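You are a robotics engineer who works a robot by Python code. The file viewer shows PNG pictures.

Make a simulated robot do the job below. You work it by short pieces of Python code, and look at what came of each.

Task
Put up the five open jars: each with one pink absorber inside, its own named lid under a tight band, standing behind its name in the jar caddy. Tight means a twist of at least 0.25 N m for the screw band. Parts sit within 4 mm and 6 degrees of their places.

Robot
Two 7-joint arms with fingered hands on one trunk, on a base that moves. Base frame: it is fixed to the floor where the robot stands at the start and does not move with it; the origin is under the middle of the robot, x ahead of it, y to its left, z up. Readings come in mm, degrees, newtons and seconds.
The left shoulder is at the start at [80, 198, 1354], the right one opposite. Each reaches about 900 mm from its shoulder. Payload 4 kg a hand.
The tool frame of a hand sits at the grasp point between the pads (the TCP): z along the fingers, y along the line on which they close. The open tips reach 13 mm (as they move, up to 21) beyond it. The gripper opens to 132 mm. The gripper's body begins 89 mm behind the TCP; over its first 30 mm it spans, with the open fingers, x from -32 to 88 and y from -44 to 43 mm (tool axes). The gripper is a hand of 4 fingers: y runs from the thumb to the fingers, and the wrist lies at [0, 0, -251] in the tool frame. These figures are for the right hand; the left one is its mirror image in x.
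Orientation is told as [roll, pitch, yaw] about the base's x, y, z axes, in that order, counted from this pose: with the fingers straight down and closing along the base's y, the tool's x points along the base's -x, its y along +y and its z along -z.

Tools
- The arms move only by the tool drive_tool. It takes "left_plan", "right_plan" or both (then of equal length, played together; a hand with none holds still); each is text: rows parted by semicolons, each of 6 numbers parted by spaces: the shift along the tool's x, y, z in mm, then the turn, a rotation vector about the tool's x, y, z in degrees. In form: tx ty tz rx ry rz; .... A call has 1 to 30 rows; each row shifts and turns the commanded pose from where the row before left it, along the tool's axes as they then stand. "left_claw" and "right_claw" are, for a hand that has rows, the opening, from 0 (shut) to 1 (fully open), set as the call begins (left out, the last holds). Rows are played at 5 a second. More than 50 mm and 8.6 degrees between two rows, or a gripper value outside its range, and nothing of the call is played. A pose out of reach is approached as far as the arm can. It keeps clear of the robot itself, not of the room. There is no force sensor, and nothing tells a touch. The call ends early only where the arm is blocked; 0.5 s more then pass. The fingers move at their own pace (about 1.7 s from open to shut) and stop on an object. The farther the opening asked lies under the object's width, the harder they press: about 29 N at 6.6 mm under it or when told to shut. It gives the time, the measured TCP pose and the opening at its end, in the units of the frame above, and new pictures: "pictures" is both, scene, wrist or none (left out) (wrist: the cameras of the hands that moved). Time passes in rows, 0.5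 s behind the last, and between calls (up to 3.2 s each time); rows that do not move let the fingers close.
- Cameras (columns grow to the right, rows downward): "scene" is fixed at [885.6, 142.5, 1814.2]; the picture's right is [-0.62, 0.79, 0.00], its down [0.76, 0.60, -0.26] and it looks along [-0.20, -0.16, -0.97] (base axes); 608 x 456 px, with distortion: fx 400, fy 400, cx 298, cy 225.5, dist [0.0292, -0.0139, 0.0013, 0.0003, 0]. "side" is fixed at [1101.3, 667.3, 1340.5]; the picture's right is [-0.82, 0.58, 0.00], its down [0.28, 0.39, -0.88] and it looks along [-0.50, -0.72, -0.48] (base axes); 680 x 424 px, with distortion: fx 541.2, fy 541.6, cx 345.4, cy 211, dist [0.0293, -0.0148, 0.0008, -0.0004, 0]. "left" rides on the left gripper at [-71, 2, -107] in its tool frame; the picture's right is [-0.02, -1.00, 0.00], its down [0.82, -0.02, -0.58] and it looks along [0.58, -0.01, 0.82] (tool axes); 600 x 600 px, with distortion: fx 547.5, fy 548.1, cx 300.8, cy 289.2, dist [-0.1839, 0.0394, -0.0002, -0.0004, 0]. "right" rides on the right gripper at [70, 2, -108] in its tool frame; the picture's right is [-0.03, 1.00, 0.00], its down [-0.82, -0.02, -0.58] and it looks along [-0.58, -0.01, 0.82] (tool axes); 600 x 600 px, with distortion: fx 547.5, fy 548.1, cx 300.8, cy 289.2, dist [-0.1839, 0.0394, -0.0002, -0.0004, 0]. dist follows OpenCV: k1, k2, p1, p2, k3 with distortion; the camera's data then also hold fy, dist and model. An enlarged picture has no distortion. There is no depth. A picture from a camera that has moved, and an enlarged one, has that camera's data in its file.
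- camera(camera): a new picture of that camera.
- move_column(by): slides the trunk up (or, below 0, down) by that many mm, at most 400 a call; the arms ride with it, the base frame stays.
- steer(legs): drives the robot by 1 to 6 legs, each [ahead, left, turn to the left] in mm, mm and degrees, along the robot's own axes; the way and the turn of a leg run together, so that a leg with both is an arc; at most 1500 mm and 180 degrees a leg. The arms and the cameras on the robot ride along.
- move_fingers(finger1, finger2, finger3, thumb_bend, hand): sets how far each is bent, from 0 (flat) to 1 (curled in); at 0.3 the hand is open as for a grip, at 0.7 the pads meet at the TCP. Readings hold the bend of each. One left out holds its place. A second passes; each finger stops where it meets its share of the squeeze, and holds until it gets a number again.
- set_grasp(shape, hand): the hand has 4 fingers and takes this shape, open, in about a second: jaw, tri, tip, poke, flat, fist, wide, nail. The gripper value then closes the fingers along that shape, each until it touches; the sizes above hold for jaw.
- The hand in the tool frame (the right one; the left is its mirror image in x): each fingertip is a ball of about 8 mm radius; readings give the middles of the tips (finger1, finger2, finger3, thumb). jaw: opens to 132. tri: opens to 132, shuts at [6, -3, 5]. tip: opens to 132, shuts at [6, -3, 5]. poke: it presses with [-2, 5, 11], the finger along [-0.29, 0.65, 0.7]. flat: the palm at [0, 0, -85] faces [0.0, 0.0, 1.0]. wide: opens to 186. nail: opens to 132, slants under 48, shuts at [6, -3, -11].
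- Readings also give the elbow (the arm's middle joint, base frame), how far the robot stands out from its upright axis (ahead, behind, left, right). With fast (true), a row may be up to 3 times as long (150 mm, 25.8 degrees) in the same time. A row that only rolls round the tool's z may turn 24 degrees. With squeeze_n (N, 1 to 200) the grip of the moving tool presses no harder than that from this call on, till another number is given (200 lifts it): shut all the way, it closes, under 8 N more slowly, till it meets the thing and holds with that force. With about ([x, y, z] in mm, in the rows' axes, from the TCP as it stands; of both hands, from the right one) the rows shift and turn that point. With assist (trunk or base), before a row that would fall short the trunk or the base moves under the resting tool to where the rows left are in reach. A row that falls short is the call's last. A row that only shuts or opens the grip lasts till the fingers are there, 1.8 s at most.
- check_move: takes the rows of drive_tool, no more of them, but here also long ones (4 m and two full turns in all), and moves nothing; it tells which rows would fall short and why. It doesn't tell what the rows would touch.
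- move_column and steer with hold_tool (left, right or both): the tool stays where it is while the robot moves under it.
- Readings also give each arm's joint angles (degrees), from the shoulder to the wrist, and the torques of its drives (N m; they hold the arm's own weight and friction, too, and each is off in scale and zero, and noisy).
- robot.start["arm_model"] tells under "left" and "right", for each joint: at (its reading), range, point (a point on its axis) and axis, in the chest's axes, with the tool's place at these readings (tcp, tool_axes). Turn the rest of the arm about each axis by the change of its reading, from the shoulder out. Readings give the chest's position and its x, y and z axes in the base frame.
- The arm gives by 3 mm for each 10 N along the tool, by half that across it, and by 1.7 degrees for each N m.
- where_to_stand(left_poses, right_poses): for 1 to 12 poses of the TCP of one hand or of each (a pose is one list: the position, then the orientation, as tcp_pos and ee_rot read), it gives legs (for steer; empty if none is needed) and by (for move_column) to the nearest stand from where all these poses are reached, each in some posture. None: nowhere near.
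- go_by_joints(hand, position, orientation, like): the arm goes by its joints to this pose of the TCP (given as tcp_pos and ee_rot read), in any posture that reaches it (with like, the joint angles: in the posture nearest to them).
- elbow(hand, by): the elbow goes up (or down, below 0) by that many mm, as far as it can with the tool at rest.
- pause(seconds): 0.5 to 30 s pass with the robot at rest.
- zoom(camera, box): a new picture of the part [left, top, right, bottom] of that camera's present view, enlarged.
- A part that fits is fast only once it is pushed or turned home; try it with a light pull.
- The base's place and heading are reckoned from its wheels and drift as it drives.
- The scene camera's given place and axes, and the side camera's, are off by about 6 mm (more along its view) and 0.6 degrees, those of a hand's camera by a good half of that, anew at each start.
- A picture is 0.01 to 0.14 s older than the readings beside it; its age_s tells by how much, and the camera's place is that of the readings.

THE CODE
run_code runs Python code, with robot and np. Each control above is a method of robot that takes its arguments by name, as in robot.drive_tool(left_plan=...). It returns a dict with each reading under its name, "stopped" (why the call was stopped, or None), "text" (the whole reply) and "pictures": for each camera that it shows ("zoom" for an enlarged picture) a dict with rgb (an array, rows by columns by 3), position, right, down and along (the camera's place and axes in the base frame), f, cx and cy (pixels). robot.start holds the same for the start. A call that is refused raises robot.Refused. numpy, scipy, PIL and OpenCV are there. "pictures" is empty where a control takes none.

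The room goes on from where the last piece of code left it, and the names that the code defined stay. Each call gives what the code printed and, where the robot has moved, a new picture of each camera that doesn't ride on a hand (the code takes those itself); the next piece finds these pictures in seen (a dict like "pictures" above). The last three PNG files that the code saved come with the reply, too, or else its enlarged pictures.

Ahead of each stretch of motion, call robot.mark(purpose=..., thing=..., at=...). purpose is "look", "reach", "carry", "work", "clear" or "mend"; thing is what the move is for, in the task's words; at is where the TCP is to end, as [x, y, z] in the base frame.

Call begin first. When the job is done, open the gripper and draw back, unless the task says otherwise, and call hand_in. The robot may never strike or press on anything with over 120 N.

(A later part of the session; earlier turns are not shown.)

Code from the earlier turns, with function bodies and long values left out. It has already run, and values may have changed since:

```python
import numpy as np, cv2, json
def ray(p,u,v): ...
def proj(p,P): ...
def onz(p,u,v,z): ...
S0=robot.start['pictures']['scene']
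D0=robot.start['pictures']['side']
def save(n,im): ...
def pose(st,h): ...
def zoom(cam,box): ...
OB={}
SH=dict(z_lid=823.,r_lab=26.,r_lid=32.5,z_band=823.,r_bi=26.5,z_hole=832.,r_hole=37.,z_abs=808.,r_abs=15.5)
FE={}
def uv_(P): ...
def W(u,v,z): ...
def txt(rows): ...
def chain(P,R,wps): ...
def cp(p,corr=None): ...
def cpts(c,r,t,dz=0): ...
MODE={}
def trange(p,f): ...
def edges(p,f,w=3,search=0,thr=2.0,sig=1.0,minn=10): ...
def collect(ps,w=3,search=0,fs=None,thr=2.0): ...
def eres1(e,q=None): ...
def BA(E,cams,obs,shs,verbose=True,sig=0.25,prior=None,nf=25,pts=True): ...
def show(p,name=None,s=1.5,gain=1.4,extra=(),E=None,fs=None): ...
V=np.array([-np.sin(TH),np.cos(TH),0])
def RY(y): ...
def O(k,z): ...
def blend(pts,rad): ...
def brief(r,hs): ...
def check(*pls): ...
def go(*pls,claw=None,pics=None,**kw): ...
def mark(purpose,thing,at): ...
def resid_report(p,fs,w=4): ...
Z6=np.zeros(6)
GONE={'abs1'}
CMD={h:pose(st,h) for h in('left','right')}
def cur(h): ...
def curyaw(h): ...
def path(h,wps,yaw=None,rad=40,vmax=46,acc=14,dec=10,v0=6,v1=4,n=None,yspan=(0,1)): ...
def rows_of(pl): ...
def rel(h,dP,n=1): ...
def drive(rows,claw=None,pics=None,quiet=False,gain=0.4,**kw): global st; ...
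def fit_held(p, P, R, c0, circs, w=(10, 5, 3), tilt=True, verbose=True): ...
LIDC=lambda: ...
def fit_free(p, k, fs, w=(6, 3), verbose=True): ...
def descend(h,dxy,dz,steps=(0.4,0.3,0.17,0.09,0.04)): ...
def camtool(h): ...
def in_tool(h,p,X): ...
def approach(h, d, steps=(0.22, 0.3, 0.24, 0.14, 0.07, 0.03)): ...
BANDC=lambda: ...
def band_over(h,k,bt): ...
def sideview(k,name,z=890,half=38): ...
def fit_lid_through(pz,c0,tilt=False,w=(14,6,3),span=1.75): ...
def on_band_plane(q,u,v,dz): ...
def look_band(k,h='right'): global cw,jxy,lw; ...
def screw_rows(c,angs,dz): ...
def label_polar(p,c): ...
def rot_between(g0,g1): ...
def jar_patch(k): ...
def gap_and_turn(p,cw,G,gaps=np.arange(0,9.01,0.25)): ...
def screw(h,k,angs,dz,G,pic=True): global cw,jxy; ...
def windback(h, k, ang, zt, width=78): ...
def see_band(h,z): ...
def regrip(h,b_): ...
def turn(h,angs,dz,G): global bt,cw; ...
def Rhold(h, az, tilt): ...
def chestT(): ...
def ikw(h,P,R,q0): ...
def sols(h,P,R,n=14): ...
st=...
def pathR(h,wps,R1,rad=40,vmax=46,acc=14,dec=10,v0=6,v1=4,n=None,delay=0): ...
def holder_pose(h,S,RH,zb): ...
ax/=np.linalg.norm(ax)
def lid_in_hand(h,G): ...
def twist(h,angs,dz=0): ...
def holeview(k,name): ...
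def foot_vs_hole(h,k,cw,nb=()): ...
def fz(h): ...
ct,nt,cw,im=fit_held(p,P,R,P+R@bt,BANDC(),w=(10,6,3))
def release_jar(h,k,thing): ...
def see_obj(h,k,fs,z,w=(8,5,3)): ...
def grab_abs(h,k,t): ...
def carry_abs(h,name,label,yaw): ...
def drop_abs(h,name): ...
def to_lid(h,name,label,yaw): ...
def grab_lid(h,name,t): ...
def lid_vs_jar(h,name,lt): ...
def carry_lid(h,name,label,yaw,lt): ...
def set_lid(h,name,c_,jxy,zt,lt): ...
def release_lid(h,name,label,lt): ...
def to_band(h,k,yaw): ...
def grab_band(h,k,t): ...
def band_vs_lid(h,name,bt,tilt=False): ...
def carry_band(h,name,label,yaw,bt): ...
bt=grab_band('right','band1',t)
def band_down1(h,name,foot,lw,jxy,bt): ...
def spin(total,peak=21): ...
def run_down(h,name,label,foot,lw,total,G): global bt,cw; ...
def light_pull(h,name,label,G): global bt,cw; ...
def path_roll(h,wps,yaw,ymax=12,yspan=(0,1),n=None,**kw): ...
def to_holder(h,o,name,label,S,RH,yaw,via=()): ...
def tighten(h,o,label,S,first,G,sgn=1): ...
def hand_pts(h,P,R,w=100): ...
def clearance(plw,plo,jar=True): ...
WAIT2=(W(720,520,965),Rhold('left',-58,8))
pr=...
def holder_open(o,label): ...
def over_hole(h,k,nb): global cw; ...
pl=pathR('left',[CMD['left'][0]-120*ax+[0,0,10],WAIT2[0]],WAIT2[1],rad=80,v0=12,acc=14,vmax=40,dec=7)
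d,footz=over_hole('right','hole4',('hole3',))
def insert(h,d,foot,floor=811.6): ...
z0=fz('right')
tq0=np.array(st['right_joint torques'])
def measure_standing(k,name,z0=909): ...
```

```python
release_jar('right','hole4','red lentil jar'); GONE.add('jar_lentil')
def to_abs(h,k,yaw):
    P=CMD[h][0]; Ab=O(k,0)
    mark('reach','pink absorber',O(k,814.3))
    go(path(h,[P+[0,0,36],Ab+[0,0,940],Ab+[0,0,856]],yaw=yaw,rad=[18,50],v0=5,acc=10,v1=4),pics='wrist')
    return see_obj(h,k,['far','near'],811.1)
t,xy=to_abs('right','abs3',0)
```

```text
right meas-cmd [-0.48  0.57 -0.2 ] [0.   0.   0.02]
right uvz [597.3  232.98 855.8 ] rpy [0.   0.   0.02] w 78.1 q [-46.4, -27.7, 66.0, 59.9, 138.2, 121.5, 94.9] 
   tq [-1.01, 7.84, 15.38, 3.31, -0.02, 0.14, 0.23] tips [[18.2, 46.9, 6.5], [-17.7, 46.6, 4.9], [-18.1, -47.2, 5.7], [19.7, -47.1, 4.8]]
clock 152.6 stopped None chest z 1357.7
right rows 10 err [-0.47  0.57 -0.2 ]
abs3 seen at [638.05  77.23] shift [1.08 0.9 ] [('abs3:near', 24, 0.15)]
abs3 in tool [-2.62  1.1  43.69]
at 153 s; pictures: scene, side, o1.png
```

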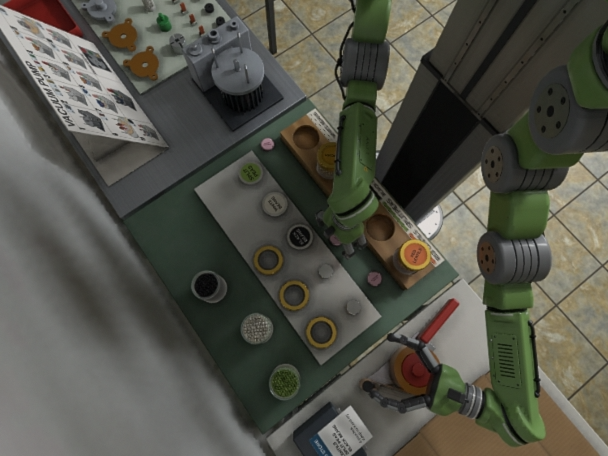

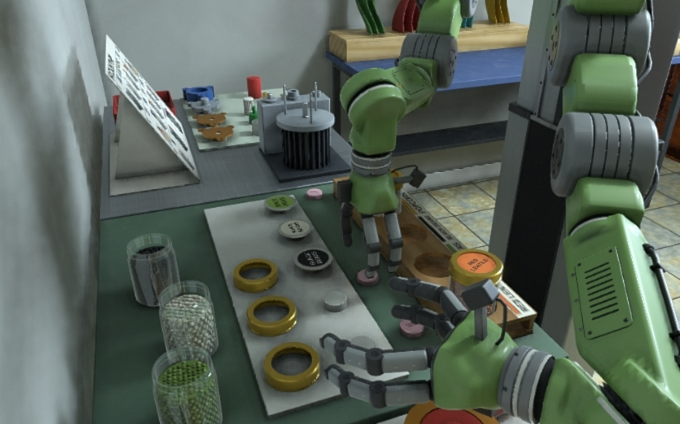

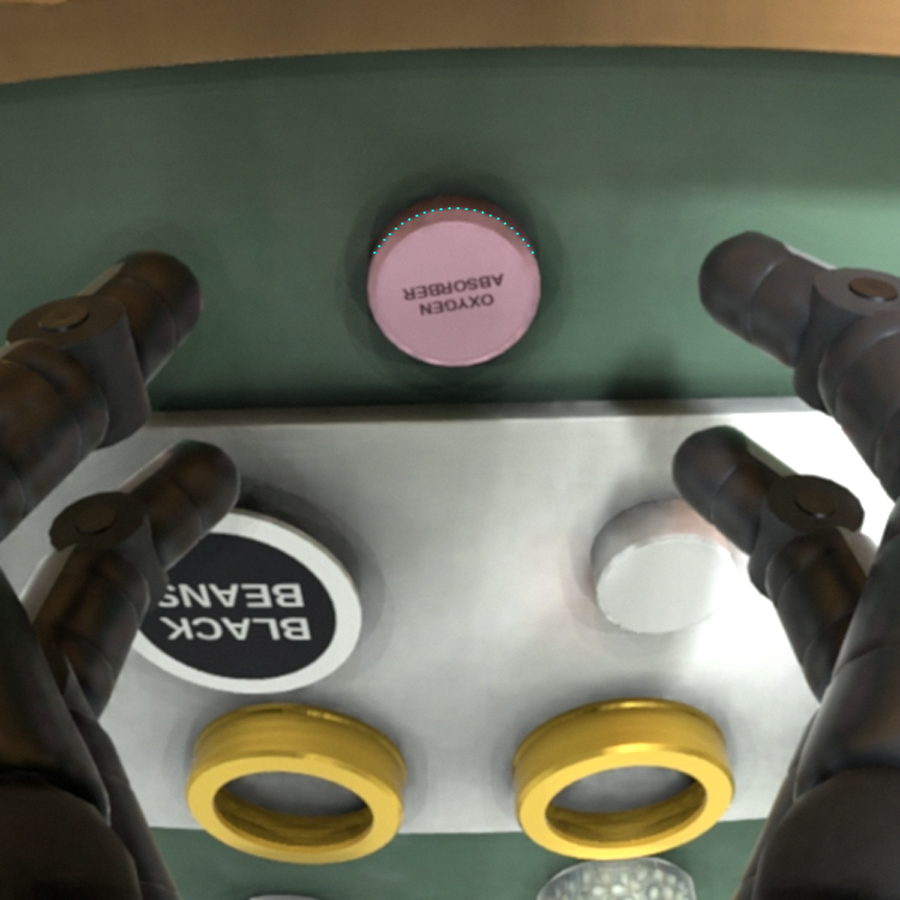

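```python
t,xy=see_obj('right','abs3',['far'],811.1,w=(10,6,3))
J=O('jar_black',0)
keepC=CMD['right']
for z,y in ((935,60),(910,60),(900,170),(948,230),(897,230),(897,100),(897,-100),(995,-90)):
    rows=chain(*CMD['right'],[(W(800,160,940),RY(y/2)),(J+[0,0,z],RY(y))])
    print(z,y,robot.check_move(right_plan=txt(rows))['text'].split('\n')[0])
```

```text
abs3 seen at [635.49  77.97] shift [-1.48  1.64] [('abs3:far', 36, 0.0)]
abs3 in tool [ 0.03  1.16 43.68]
935 60 every row is in reach
910 60 every row is in reach
900 170 every row is in reach
948 230 every row is in reach
897 230 every row is in reach
897 100 every row is in reach
897 -100 every row is in reach
995 -90 every row is in reach
at 153 s; pictures: scene, side, o1.png
```

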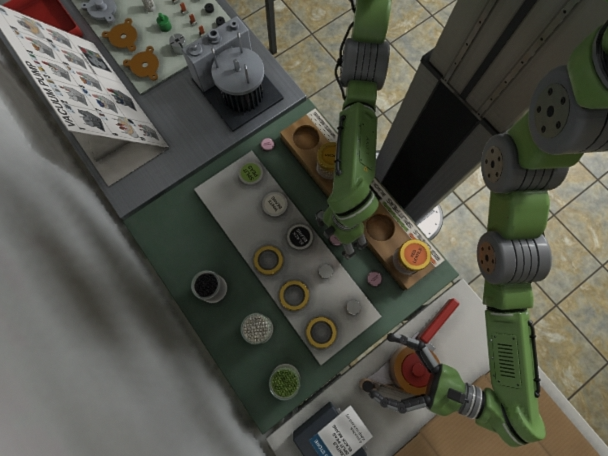

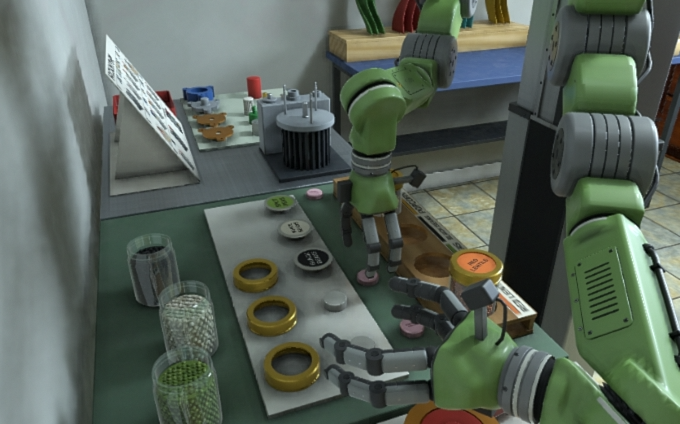

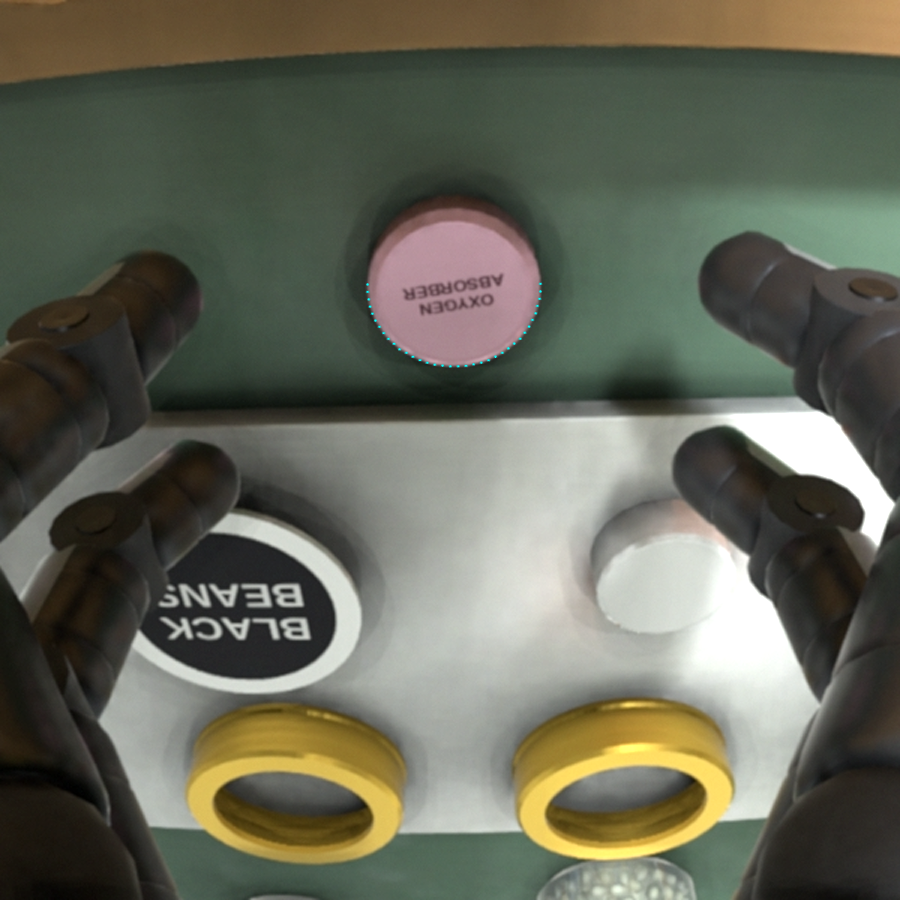

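```python
w1=zoom('side',[20,0,200,130]); w2=zoom('side',[40,170,200,424]); w3=zoom('side',[330,130,520,230])
for n,p in(('o1',w1),('o2',w2),('o3',w3)): save(n,np.clip(p['rgb']*1.7,0,255).astype(np.uint8))
```

```text
at 153 s; pictures: o1.png, o2.png, o3.png
```

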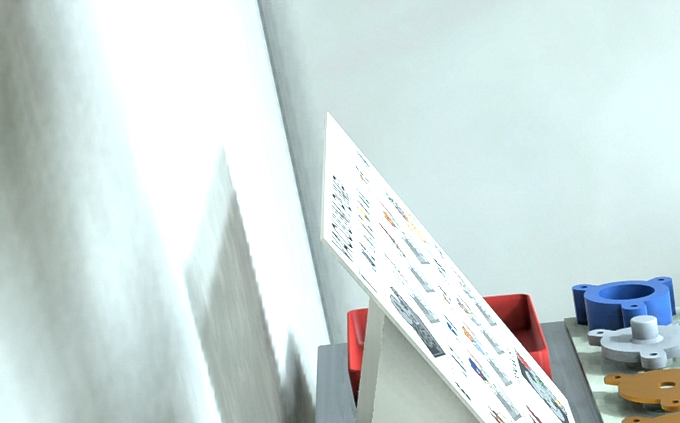

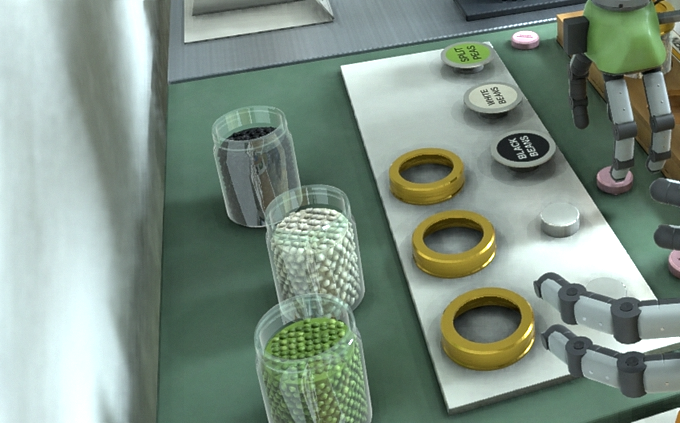

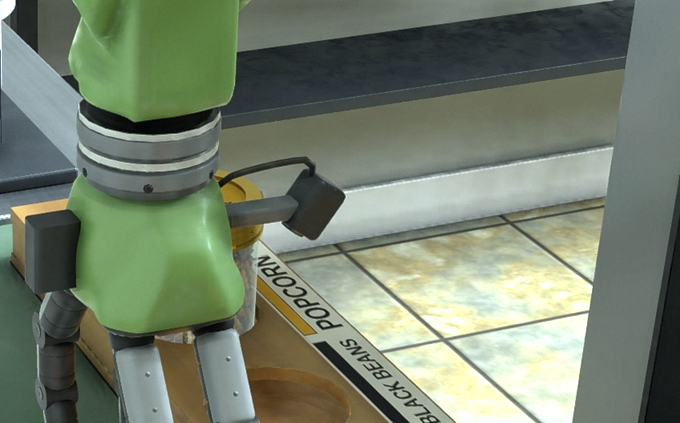

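```python
fw=[uv_(onz(cp(w3),*uv,0)) for uv in((290,252),(450,222),(605,196))]; print('far wall foot',fw)
Vw=np.mean([x[1] for x in fw])-12
for uv in ((259,0),(295,180),(330,343)):
    o,d_=ray(cp(w1),*uv); tt=(Vw-o@V)/(d_@V); X=o+tt*d_; print('corner',uv_(X),X[2])
for uv in ((168,85),(163,220),(157,420)): print('table back edge',uv_(onz(cp(w2),*uv,801.5)))
print('right table back corner',uv_(onz(cp(w1),318,346,803)))
print(uv_(OB['jar_black']))
```

```text
far wall foot [array([ -397.55, -1464.97]), array([ -684.55, -1470.38]), array([ -973.3 , -1465.84])]
corner [ 1035.76 -1479.07] 1054.2174962938748
corner [ 1038.61 -1479.07] 848.3363235333138
corner [ 1038.65 -1479.07] 643.9664170926204
table back edge [1018.66 -141.74]
table back edge [1019.59  134.17]
table back edge [1019.47  381.59]
right table back corner [1017.36 -925.11]
[927.3  146.77]
at 153 s; pictures: none, as the robot has not moved
```

```python
grab_abs('right','abs3',t); save('o2',st['pictures']['right']['rgb'])
OB['jar_black']=OB['jar_black']+[0.2,-1.0]
t,xy=carry_abs('right','black','black bean',60)
```

```text
at table z 815.2 give 0.26006313351047083
right meas-cmd [-0.73 -0.99  0.26] [ 0.05 -0.09  0.04]
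right uvz [596.97 231.45 815.2 ] rpy [ 0.1  -0.1   0.02] w 15.8 q [-46.3, -24.7, 58.8, 59.0, 142.5, 113.7, 99.2] 
   tq [-1.15, 7.53, 15.67, 3.56, -0.06, 0.2, 0.23] tips [[18.6, 14.7, 3.7], [-18.3, 11.6, 4.3], [-17.0, -12.8, 4.8], [18.4, -14.8, 4.2]]
clock 155.7 stopped None chest z 1357.7
right meas-cmd [ 0.66 -1.32 -1.9 ] [0.07 0.35 0.22]
right uvz [928.71 144.74 908.4 ] rpy [ 0.3   0.2  60.22] w 16.5 q [-16.6, 53.1, 16.9, 14.8, 148.2, 102.5, 14.8] 
   tq [-1.09, 19.21, 17.6, 3.71, -0.14, 0.16, 0.18] tips [[17.9, 13.3, 4.5], [-18.3, 11.6, 4.3], [-18.7, -12.6, 4.2], [18.4, -14.8, 4.2]]
clock 159.7 stopped None chest z 1350.6
right rows 14 err [ 0.66 -1.32 -1.9 ]
jar_black seen at [935.42 -88.35] shift [0.58 1.44] [('jar_black:side', 28, 0.01), ('jar_black:near', 24, 0.09)]
jar_black in tool [-0.48  0.9  13.57]
at 160 s; pictures: scene, side, o2.png, o1.png
```

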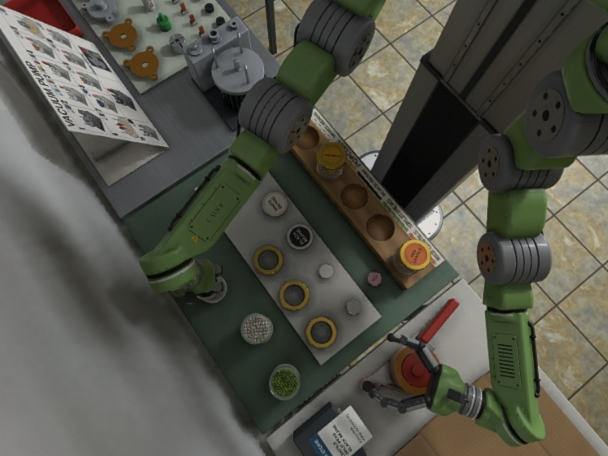

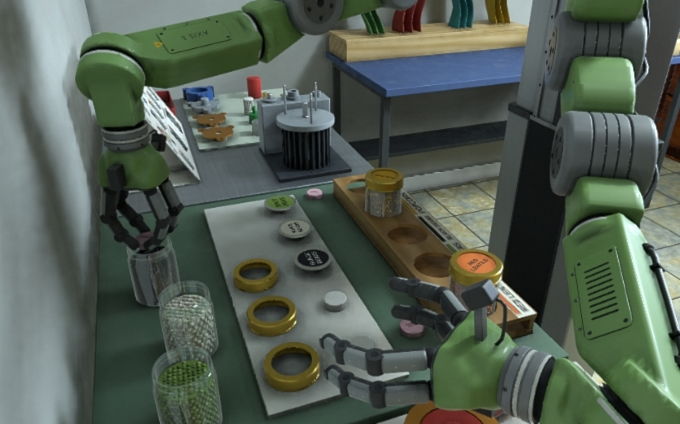

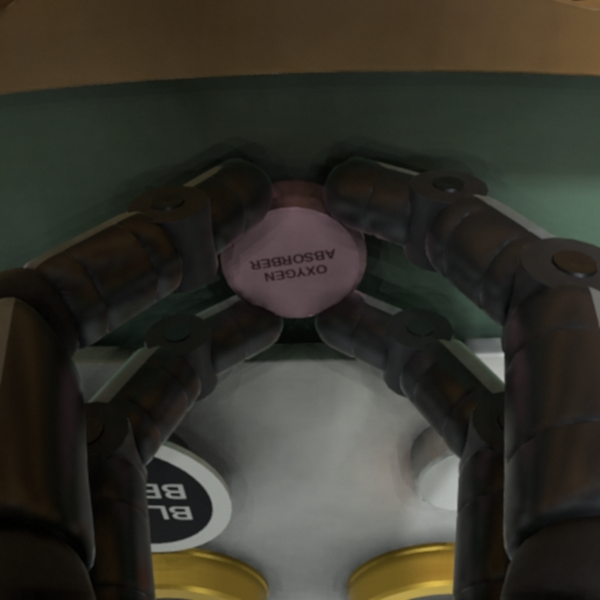

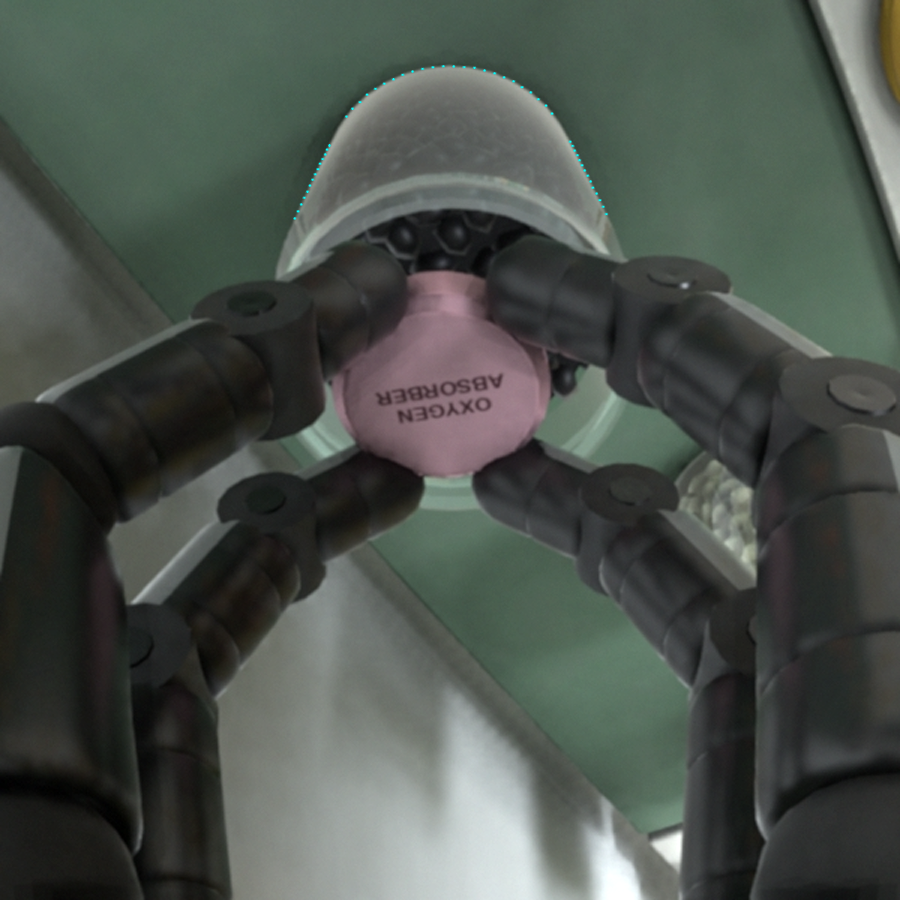

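```python
def drop_abs(h,name):
    mark('clear','pink absorber',O('jar_'+name,910))
    up=max(0,909.8-pose(st,h)[0][2])
    drive({h:rel(h,[0,0,up])+[Z6]},claw={h:27},pics='wrist',gain=0.3,quiet=True)
    p=st['pictures'][h]; save('o2',np.clip(p['rgb']*1.3,0,255).astype(np.uint8))
OB['jar_black']=0.5*(OB['jar_black']+xy)
drop_abs('right','black')
t,xy=to_lid('right','black','BLACK BEANS',120)
```

```text
right meas-cmd [0.18 0.99 0.8 ] [-0.17 -0.15 -0.18]
right uvz [674.52 175.19 872.8 ] rpy [ -0.1    0.2  119.82] w 27.7 q [-32.0, -25.8, 74.8, 49.3, 138.0, 121.7, -39.5] 
   tq [-0.99, 8.93, 16.21, 2.91, -0.09, 0.12, 0.2] tips [[17.7, 21.0, 4.4], [-18.3, 21.2, 5.1], [-18.3, -20.8, 4.9], [17.8, -21.0, 5.0]]
clock 163.8 stopped None chest z 1349.9
right rows 10 err [0.18 0.98 0.8 ]
lid_black seen at [696.61  -0.06] shift [-0.1  -0.77] [('lid_black:lab', 48, 0.15), ('lid_black:far', 25, 0.14), ('lid_black:near', 24, 0.07)]
lid_black in tool [ 0.7   0.9  44.57]
at 164 s; pictures: scene, side, o2.png, o1.png
```

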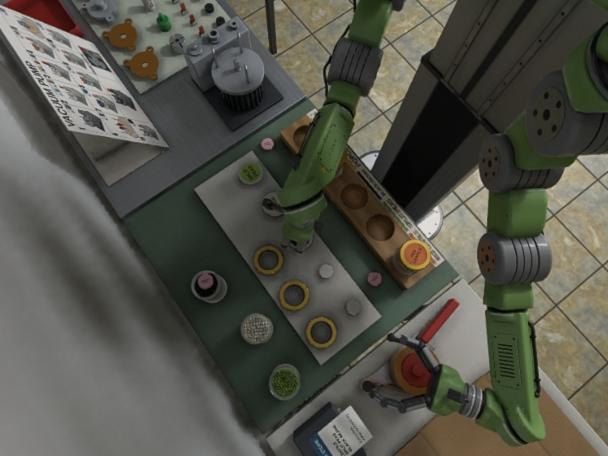

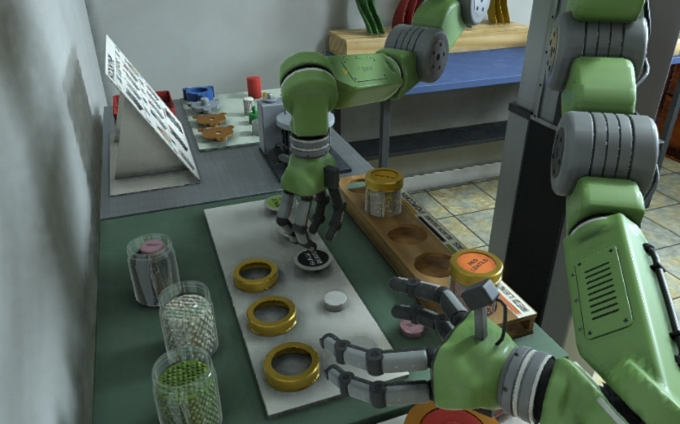

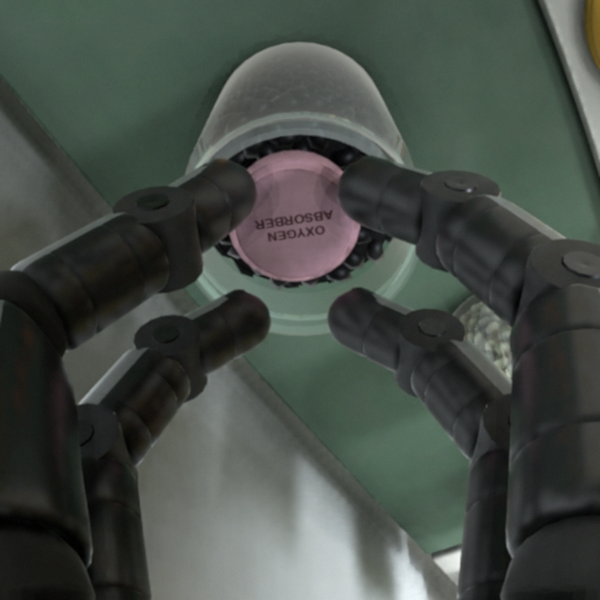

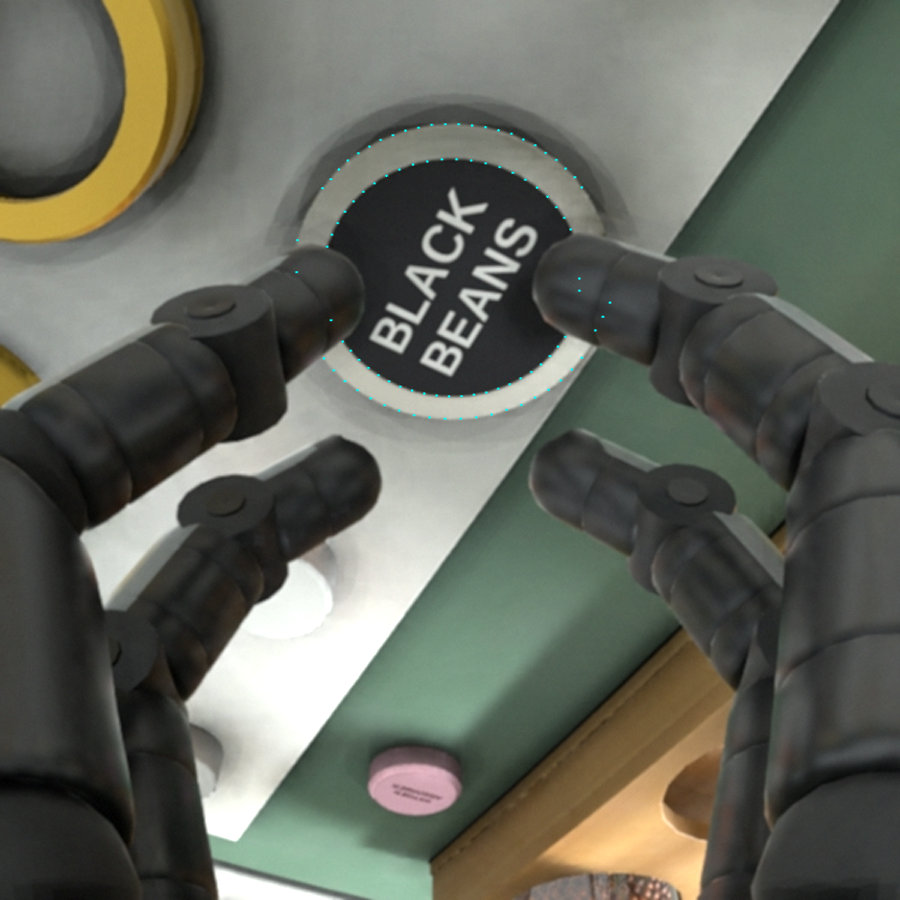

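```python
lt=grab_lid('right','black',t)
c_,jxy,zt=carry_lid('right','black','BLACK BEANS',175,lt)
```

```text
right meas-cmd [0.5  0.48 0.84] [-0.06 -0.09 -0.08]
right uvz [675.25 174.76 831.7 ] rpy [ -0.1    0.2  119.82] w 51.9 q [-31.9, -23.1, 67.5, 49.0, 142.2, 114.2, -35.3] 
   tq [-1.31, 8.48, 16.17, 3.21, -0.06, 0.14, 0.19] tips [[18.1, 34.3, 5.0], [-17.5, 34.0, 5.7], [-18.1, -32.6, 5.0], [18.9, -34.1, 5.2]]
clock 166.8 stopped None chest z 1349.9
held: centre in tool [0.96 1.45 4.23] tilt in tool (deg) [-0.42 -0.5 ] world [696.37  -0.22 827.47] world tilt [0.22 0.71] med px 0.04 n 136
lid in tool [0.   0.95 2.8 ]
right meas-cmd [-0.94  0.76 -0.9 ] [-0.03 -0.09 -0.08]
right uvz [926.82 148.07 913.1 ] rpy [  0.     0.1  174.92] w 52.2 q [-16.8, 51.4, 21.6, 12.2, 148.1, 102.6, -99.8] 
   tq [-1.14, 19.34, 17.5, 3.23, -0.09, 0.13, 0.22] tips [[18.1, 34.3, 5.0], [-17.5, 34.0, 5.7], [-18.1, -32.6, 5.0], [17.9, -33.1, 4.6]]
clock 170.9 stopped None chest z 1346.7
right rows 14 err [-0.94  0.76 -0.9 ]
held: centre in tool [1.98 2.44 3.63] tilt in tool (deg) [-0.01 -0.18] world [935.56 -90.36 909.48] world tilt [-0.04  0.21] med px 0.19 n 138
jar_black seen at [935.98 -91.4 ] shift [ 0.85 -2.34] [('jar_black:side', 28, 0.2), ('jar_black:near', 24, 0.11)]
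lid - jar [-0.42  1.04] lid top 909.477796653388 909.8873916447594
at 171 s; pictures: scene, side, o2.png, o1.png
```

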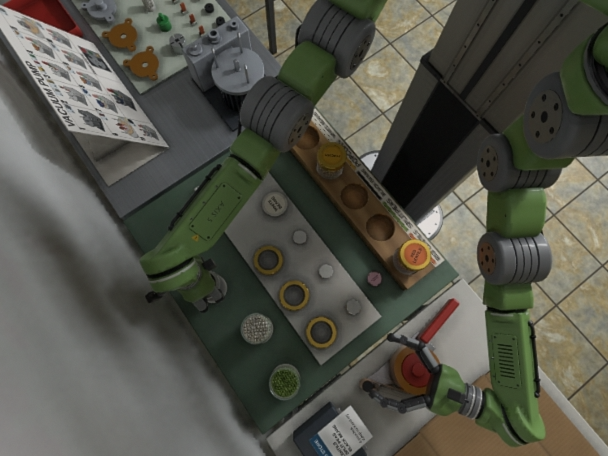

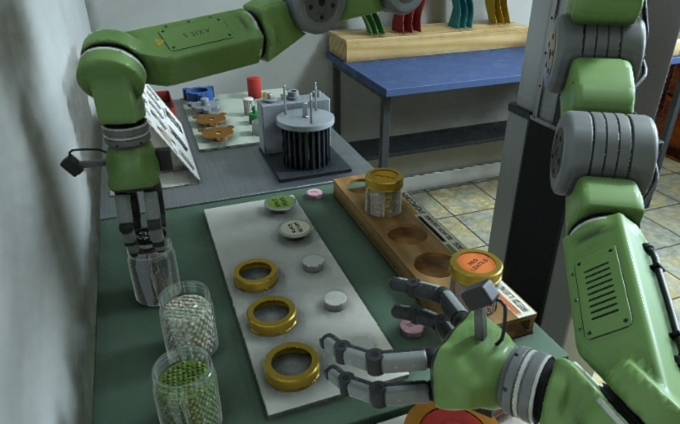

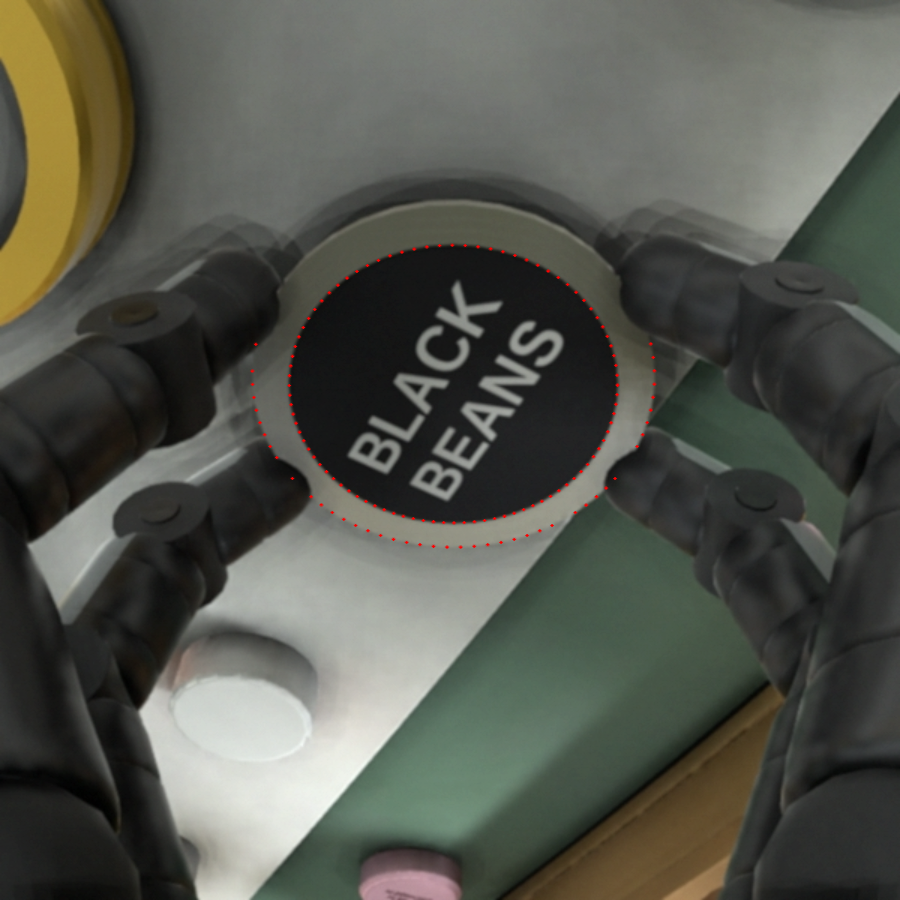

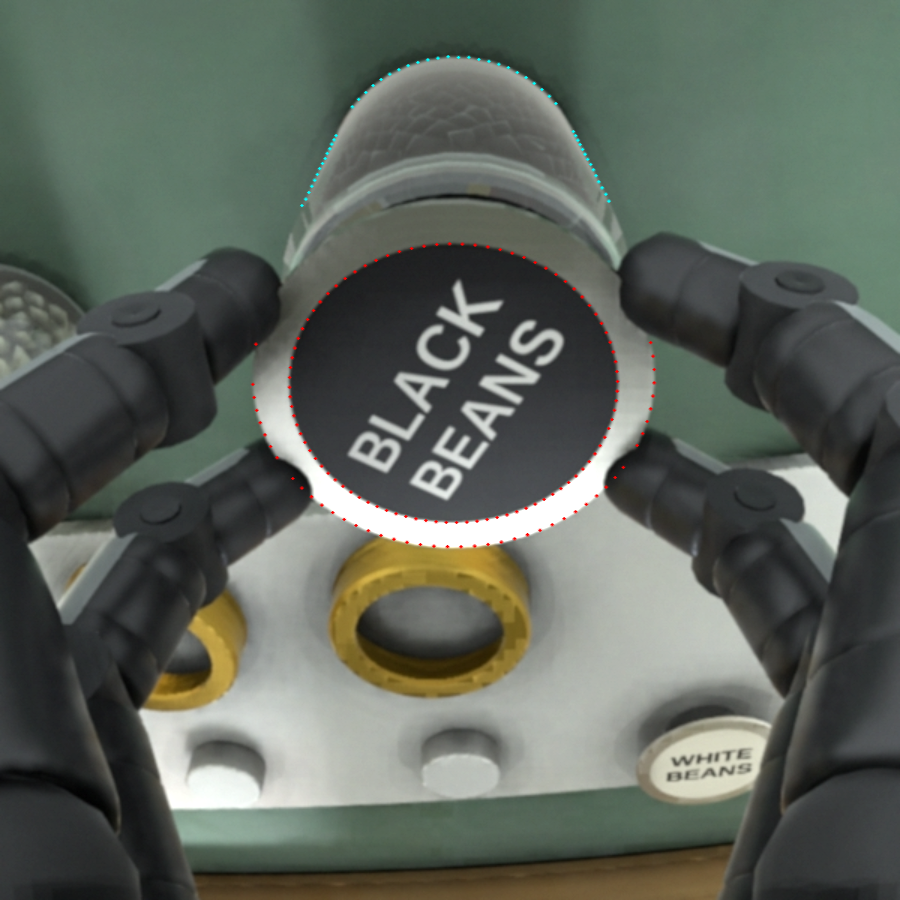

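```python
c_,jxy,zt=set_lid('right','black',c_,jxy,zt,lt)
assert np.linalg.norm(c_[:2]-jxy)<1.1 and zt<899.6
c_,jxy=release_lid('right','black','BLACK BEANS',lt); OB['jar_black']=0.5*(OB['jar_black']+c_[:2])
GB=label_polar(st['pictures']['right'],c_)
t,xy=to_band('right','band2',205)
```

```text
right meas-cmd [ 0.54 -0.36  0.25] [-0.02 -0.06 -0.15]
right uvz [928.73 146.7  901.8 ] rpy [  0.     0.1  174.82] w 51.7 q [-16.7, 53.3, 17.4, 12.7, 149.1, 100.2, -98.7] 
   tq [-1.6, 19.5, 17.61, 3.14, 0.04, 0.06, 0.23] tips [[18.1, 34.3, 5.0], [-17.5, 34.0, 5.7], [-18.1, -32.6, 5.0], [17.9, -33.1, 4.6]]
clock 172.0 stopped None chest z 1346.7
held: centre in tool [0.18 1.21 2.61] tilt in tool (deg) [0.13 0.08] world [935.77 -90.41 899.19] world tilt [ 0.   -0.08] med px 0.2 n 139
jar_black seen at [935.67 -90.71] shift [ 0.55 -1.65] [('jar_black:side', 28, 0.09), ('jar_black:near', 24, 0.09)]
lid - jar [0.09 0.31] lid top 899.1918319100577 899.0944092730941
held: centre in tool [0.12 1.12 2.72] tilt in tool (deg) [0.31 0.1 ] world [935.95 -90.1  898.78] world tilt [ 0.16 -0.16] med px 0.24 n 142
jar_black seen at [935.63 -90.72] shift [ 0.51 -1.66] [('jar_black:side', 28, 0.1), ('jar_black:near', 24, 0.1)]
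lid - jar [0.31 0.62] lid top 898.7786573050338 898.7378219705823
right meas-cmd [-1.09 -0.12 -0.6 ] [ 0.28  0.15 -0.08]
right uvz [773.39 173.77 859.4 ] rpy [  -0.3    -0.1  -155.08] w 78.9 q [-25.2, 0.6, 58.3, 34.4, 142.6, 114.2, -127.1] 
   tq [-0.59, 12.48, 17.41, 3.57, -0.14, 0.16, 0.15] tips [[17.9, 46.7, 5.1], [-17.5, 46.6, 4.5], [-17.2, -46.8, 5.6], [17.5, -48.1, 6.5]]
clock 176.5 stopped None chest z 1354.2
right rows 10 err [-1.09 -0.12 -0.6 ]
band2 seen at [794.68 -23.92] shift [1.29 0.26] [('band2:in', 37, 0.07), ('band2:near', 23, 0.22), ('band2:far', 30, 0.64)]
band2 in tool [ 1.17  1.57 32.05]
at 177 s; pictures: scene, side, o2.png, o1.png
```

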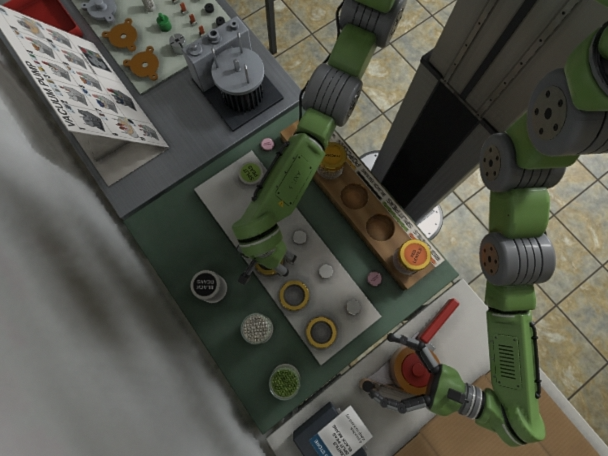

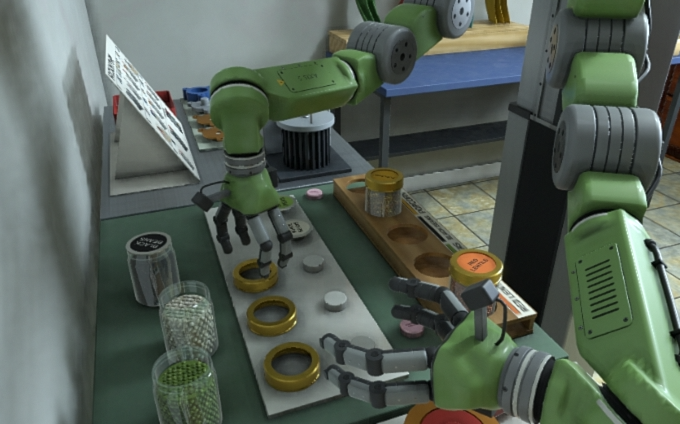

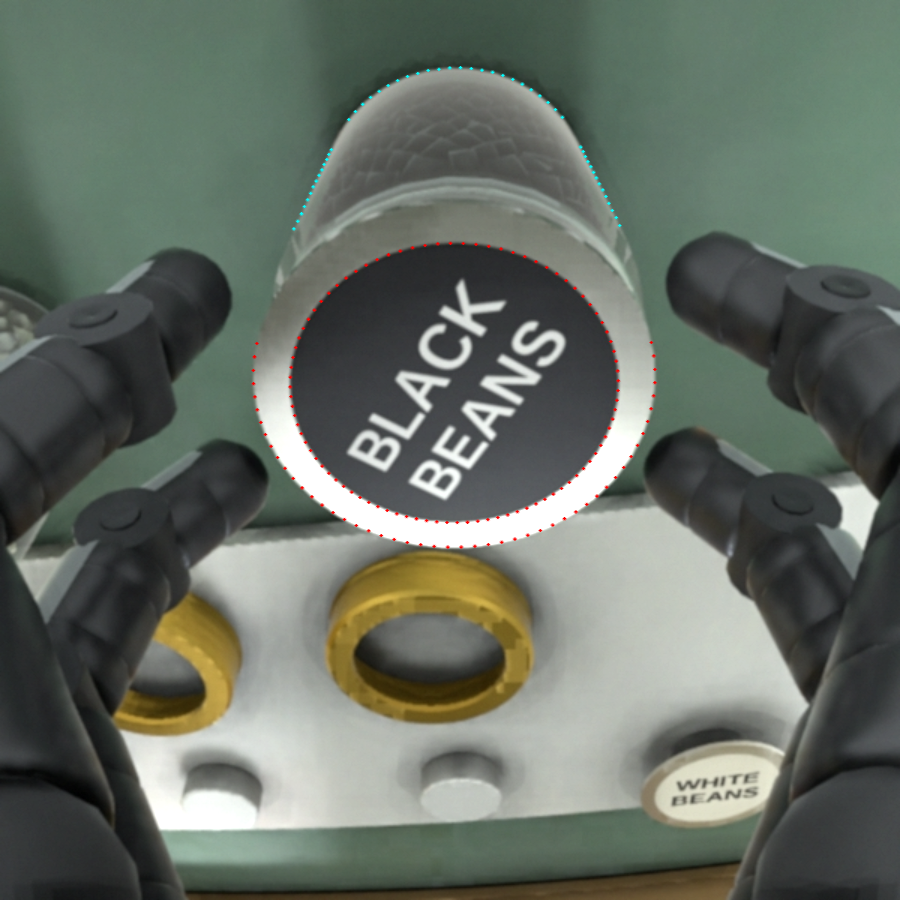

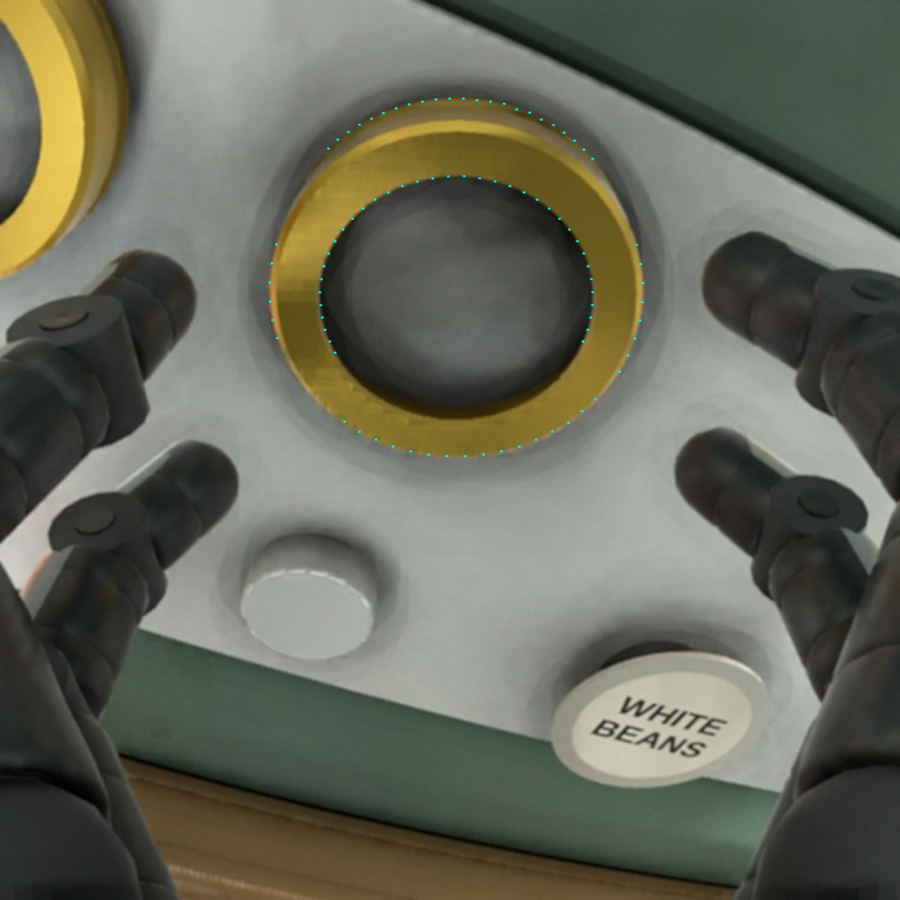

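```python
bt=grab_band('right','band2',t)
foot,lw,jxy,zt=carry_band('right','black','black bean',237,bt)
```

```text
right meas-cmd [-0.29  1.22  0.37] [ 0.13 -0.   -0.03]
right uvz [774.33 175.35 826.2 ] rpy [  -0.3     0.   -155.08] w 57.9 q [-25.2, 2.9, 52.2, 33.9, 145.8, 107.9, -123.9] 
   tq [-1.23, 12.82, 17.16, 3.51, -0.08, 0.12, 0.17] tips [[17.3, 36.6, 5.2], [-17.9, 37.5, 5.4], [-17.5, -35.7, 3.9], [19.5, -37.5, 4.5]]
clock 179.5 stopped None chest z 1354.2
held: centre in tool [ 0.42  2.95 -0.29] tilt in tool (deg) [-0.47 -0.08] world [794.55 -25.82 826.48] world tilt [-0.42 -0.3 ] med px 0.29 n 96
band in tool [ 0.77  0.56 -0.76]
right meas-cmd [ 2.21  0.59 -0.04] [-0.21  0.08  0.12]
right uvz [929.48 147.   920.2 ] rpy [   0.1    -0.2  -122.88] w 57.4 q [-16.7, 51.2, 21.3, 13.9, 147.0, 104.3, -162.8] 
   tq [-1.35, 19.48, 17.73, 3.3, -0.05, 0.15, 0.17] tips [[17.3, 36.6, 5.2], [-17.8, 36.2, 4.8], [-17.5, -35.7, 3.9], [18.7, -36.6, 5.1]]
clock 183.3 stopped None chest z 1350.1
right rows 13 err [ 2.21  0.59 -0.04]
held: centre in tool [-1.35 -0.24 -1.77] tilt in tool (deg) [-0.37 -0.3 ] world [935.64 -89.83 921.98] world tilt [-0.4   0.18] med px 0.32 n 93
jar_black seen at [935.16 -90.4 ] shift [-0.38 -0.82] [('jar_black:side', 27, 0.11), ('jar_black:near', 24, 0.1)]
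lid [935.34 -89.77 898.59] tilt [ 0. -0.] med px 0.01
lid-jar [0.19 0.63] lid - band foot [-0.43  0.12] jar - band foot [-0.61 -0.51] band top 921.9768885104434 921.4667946940176
at 183 s; pictures: scene, side, o3.png, o1.png, o2.png
```

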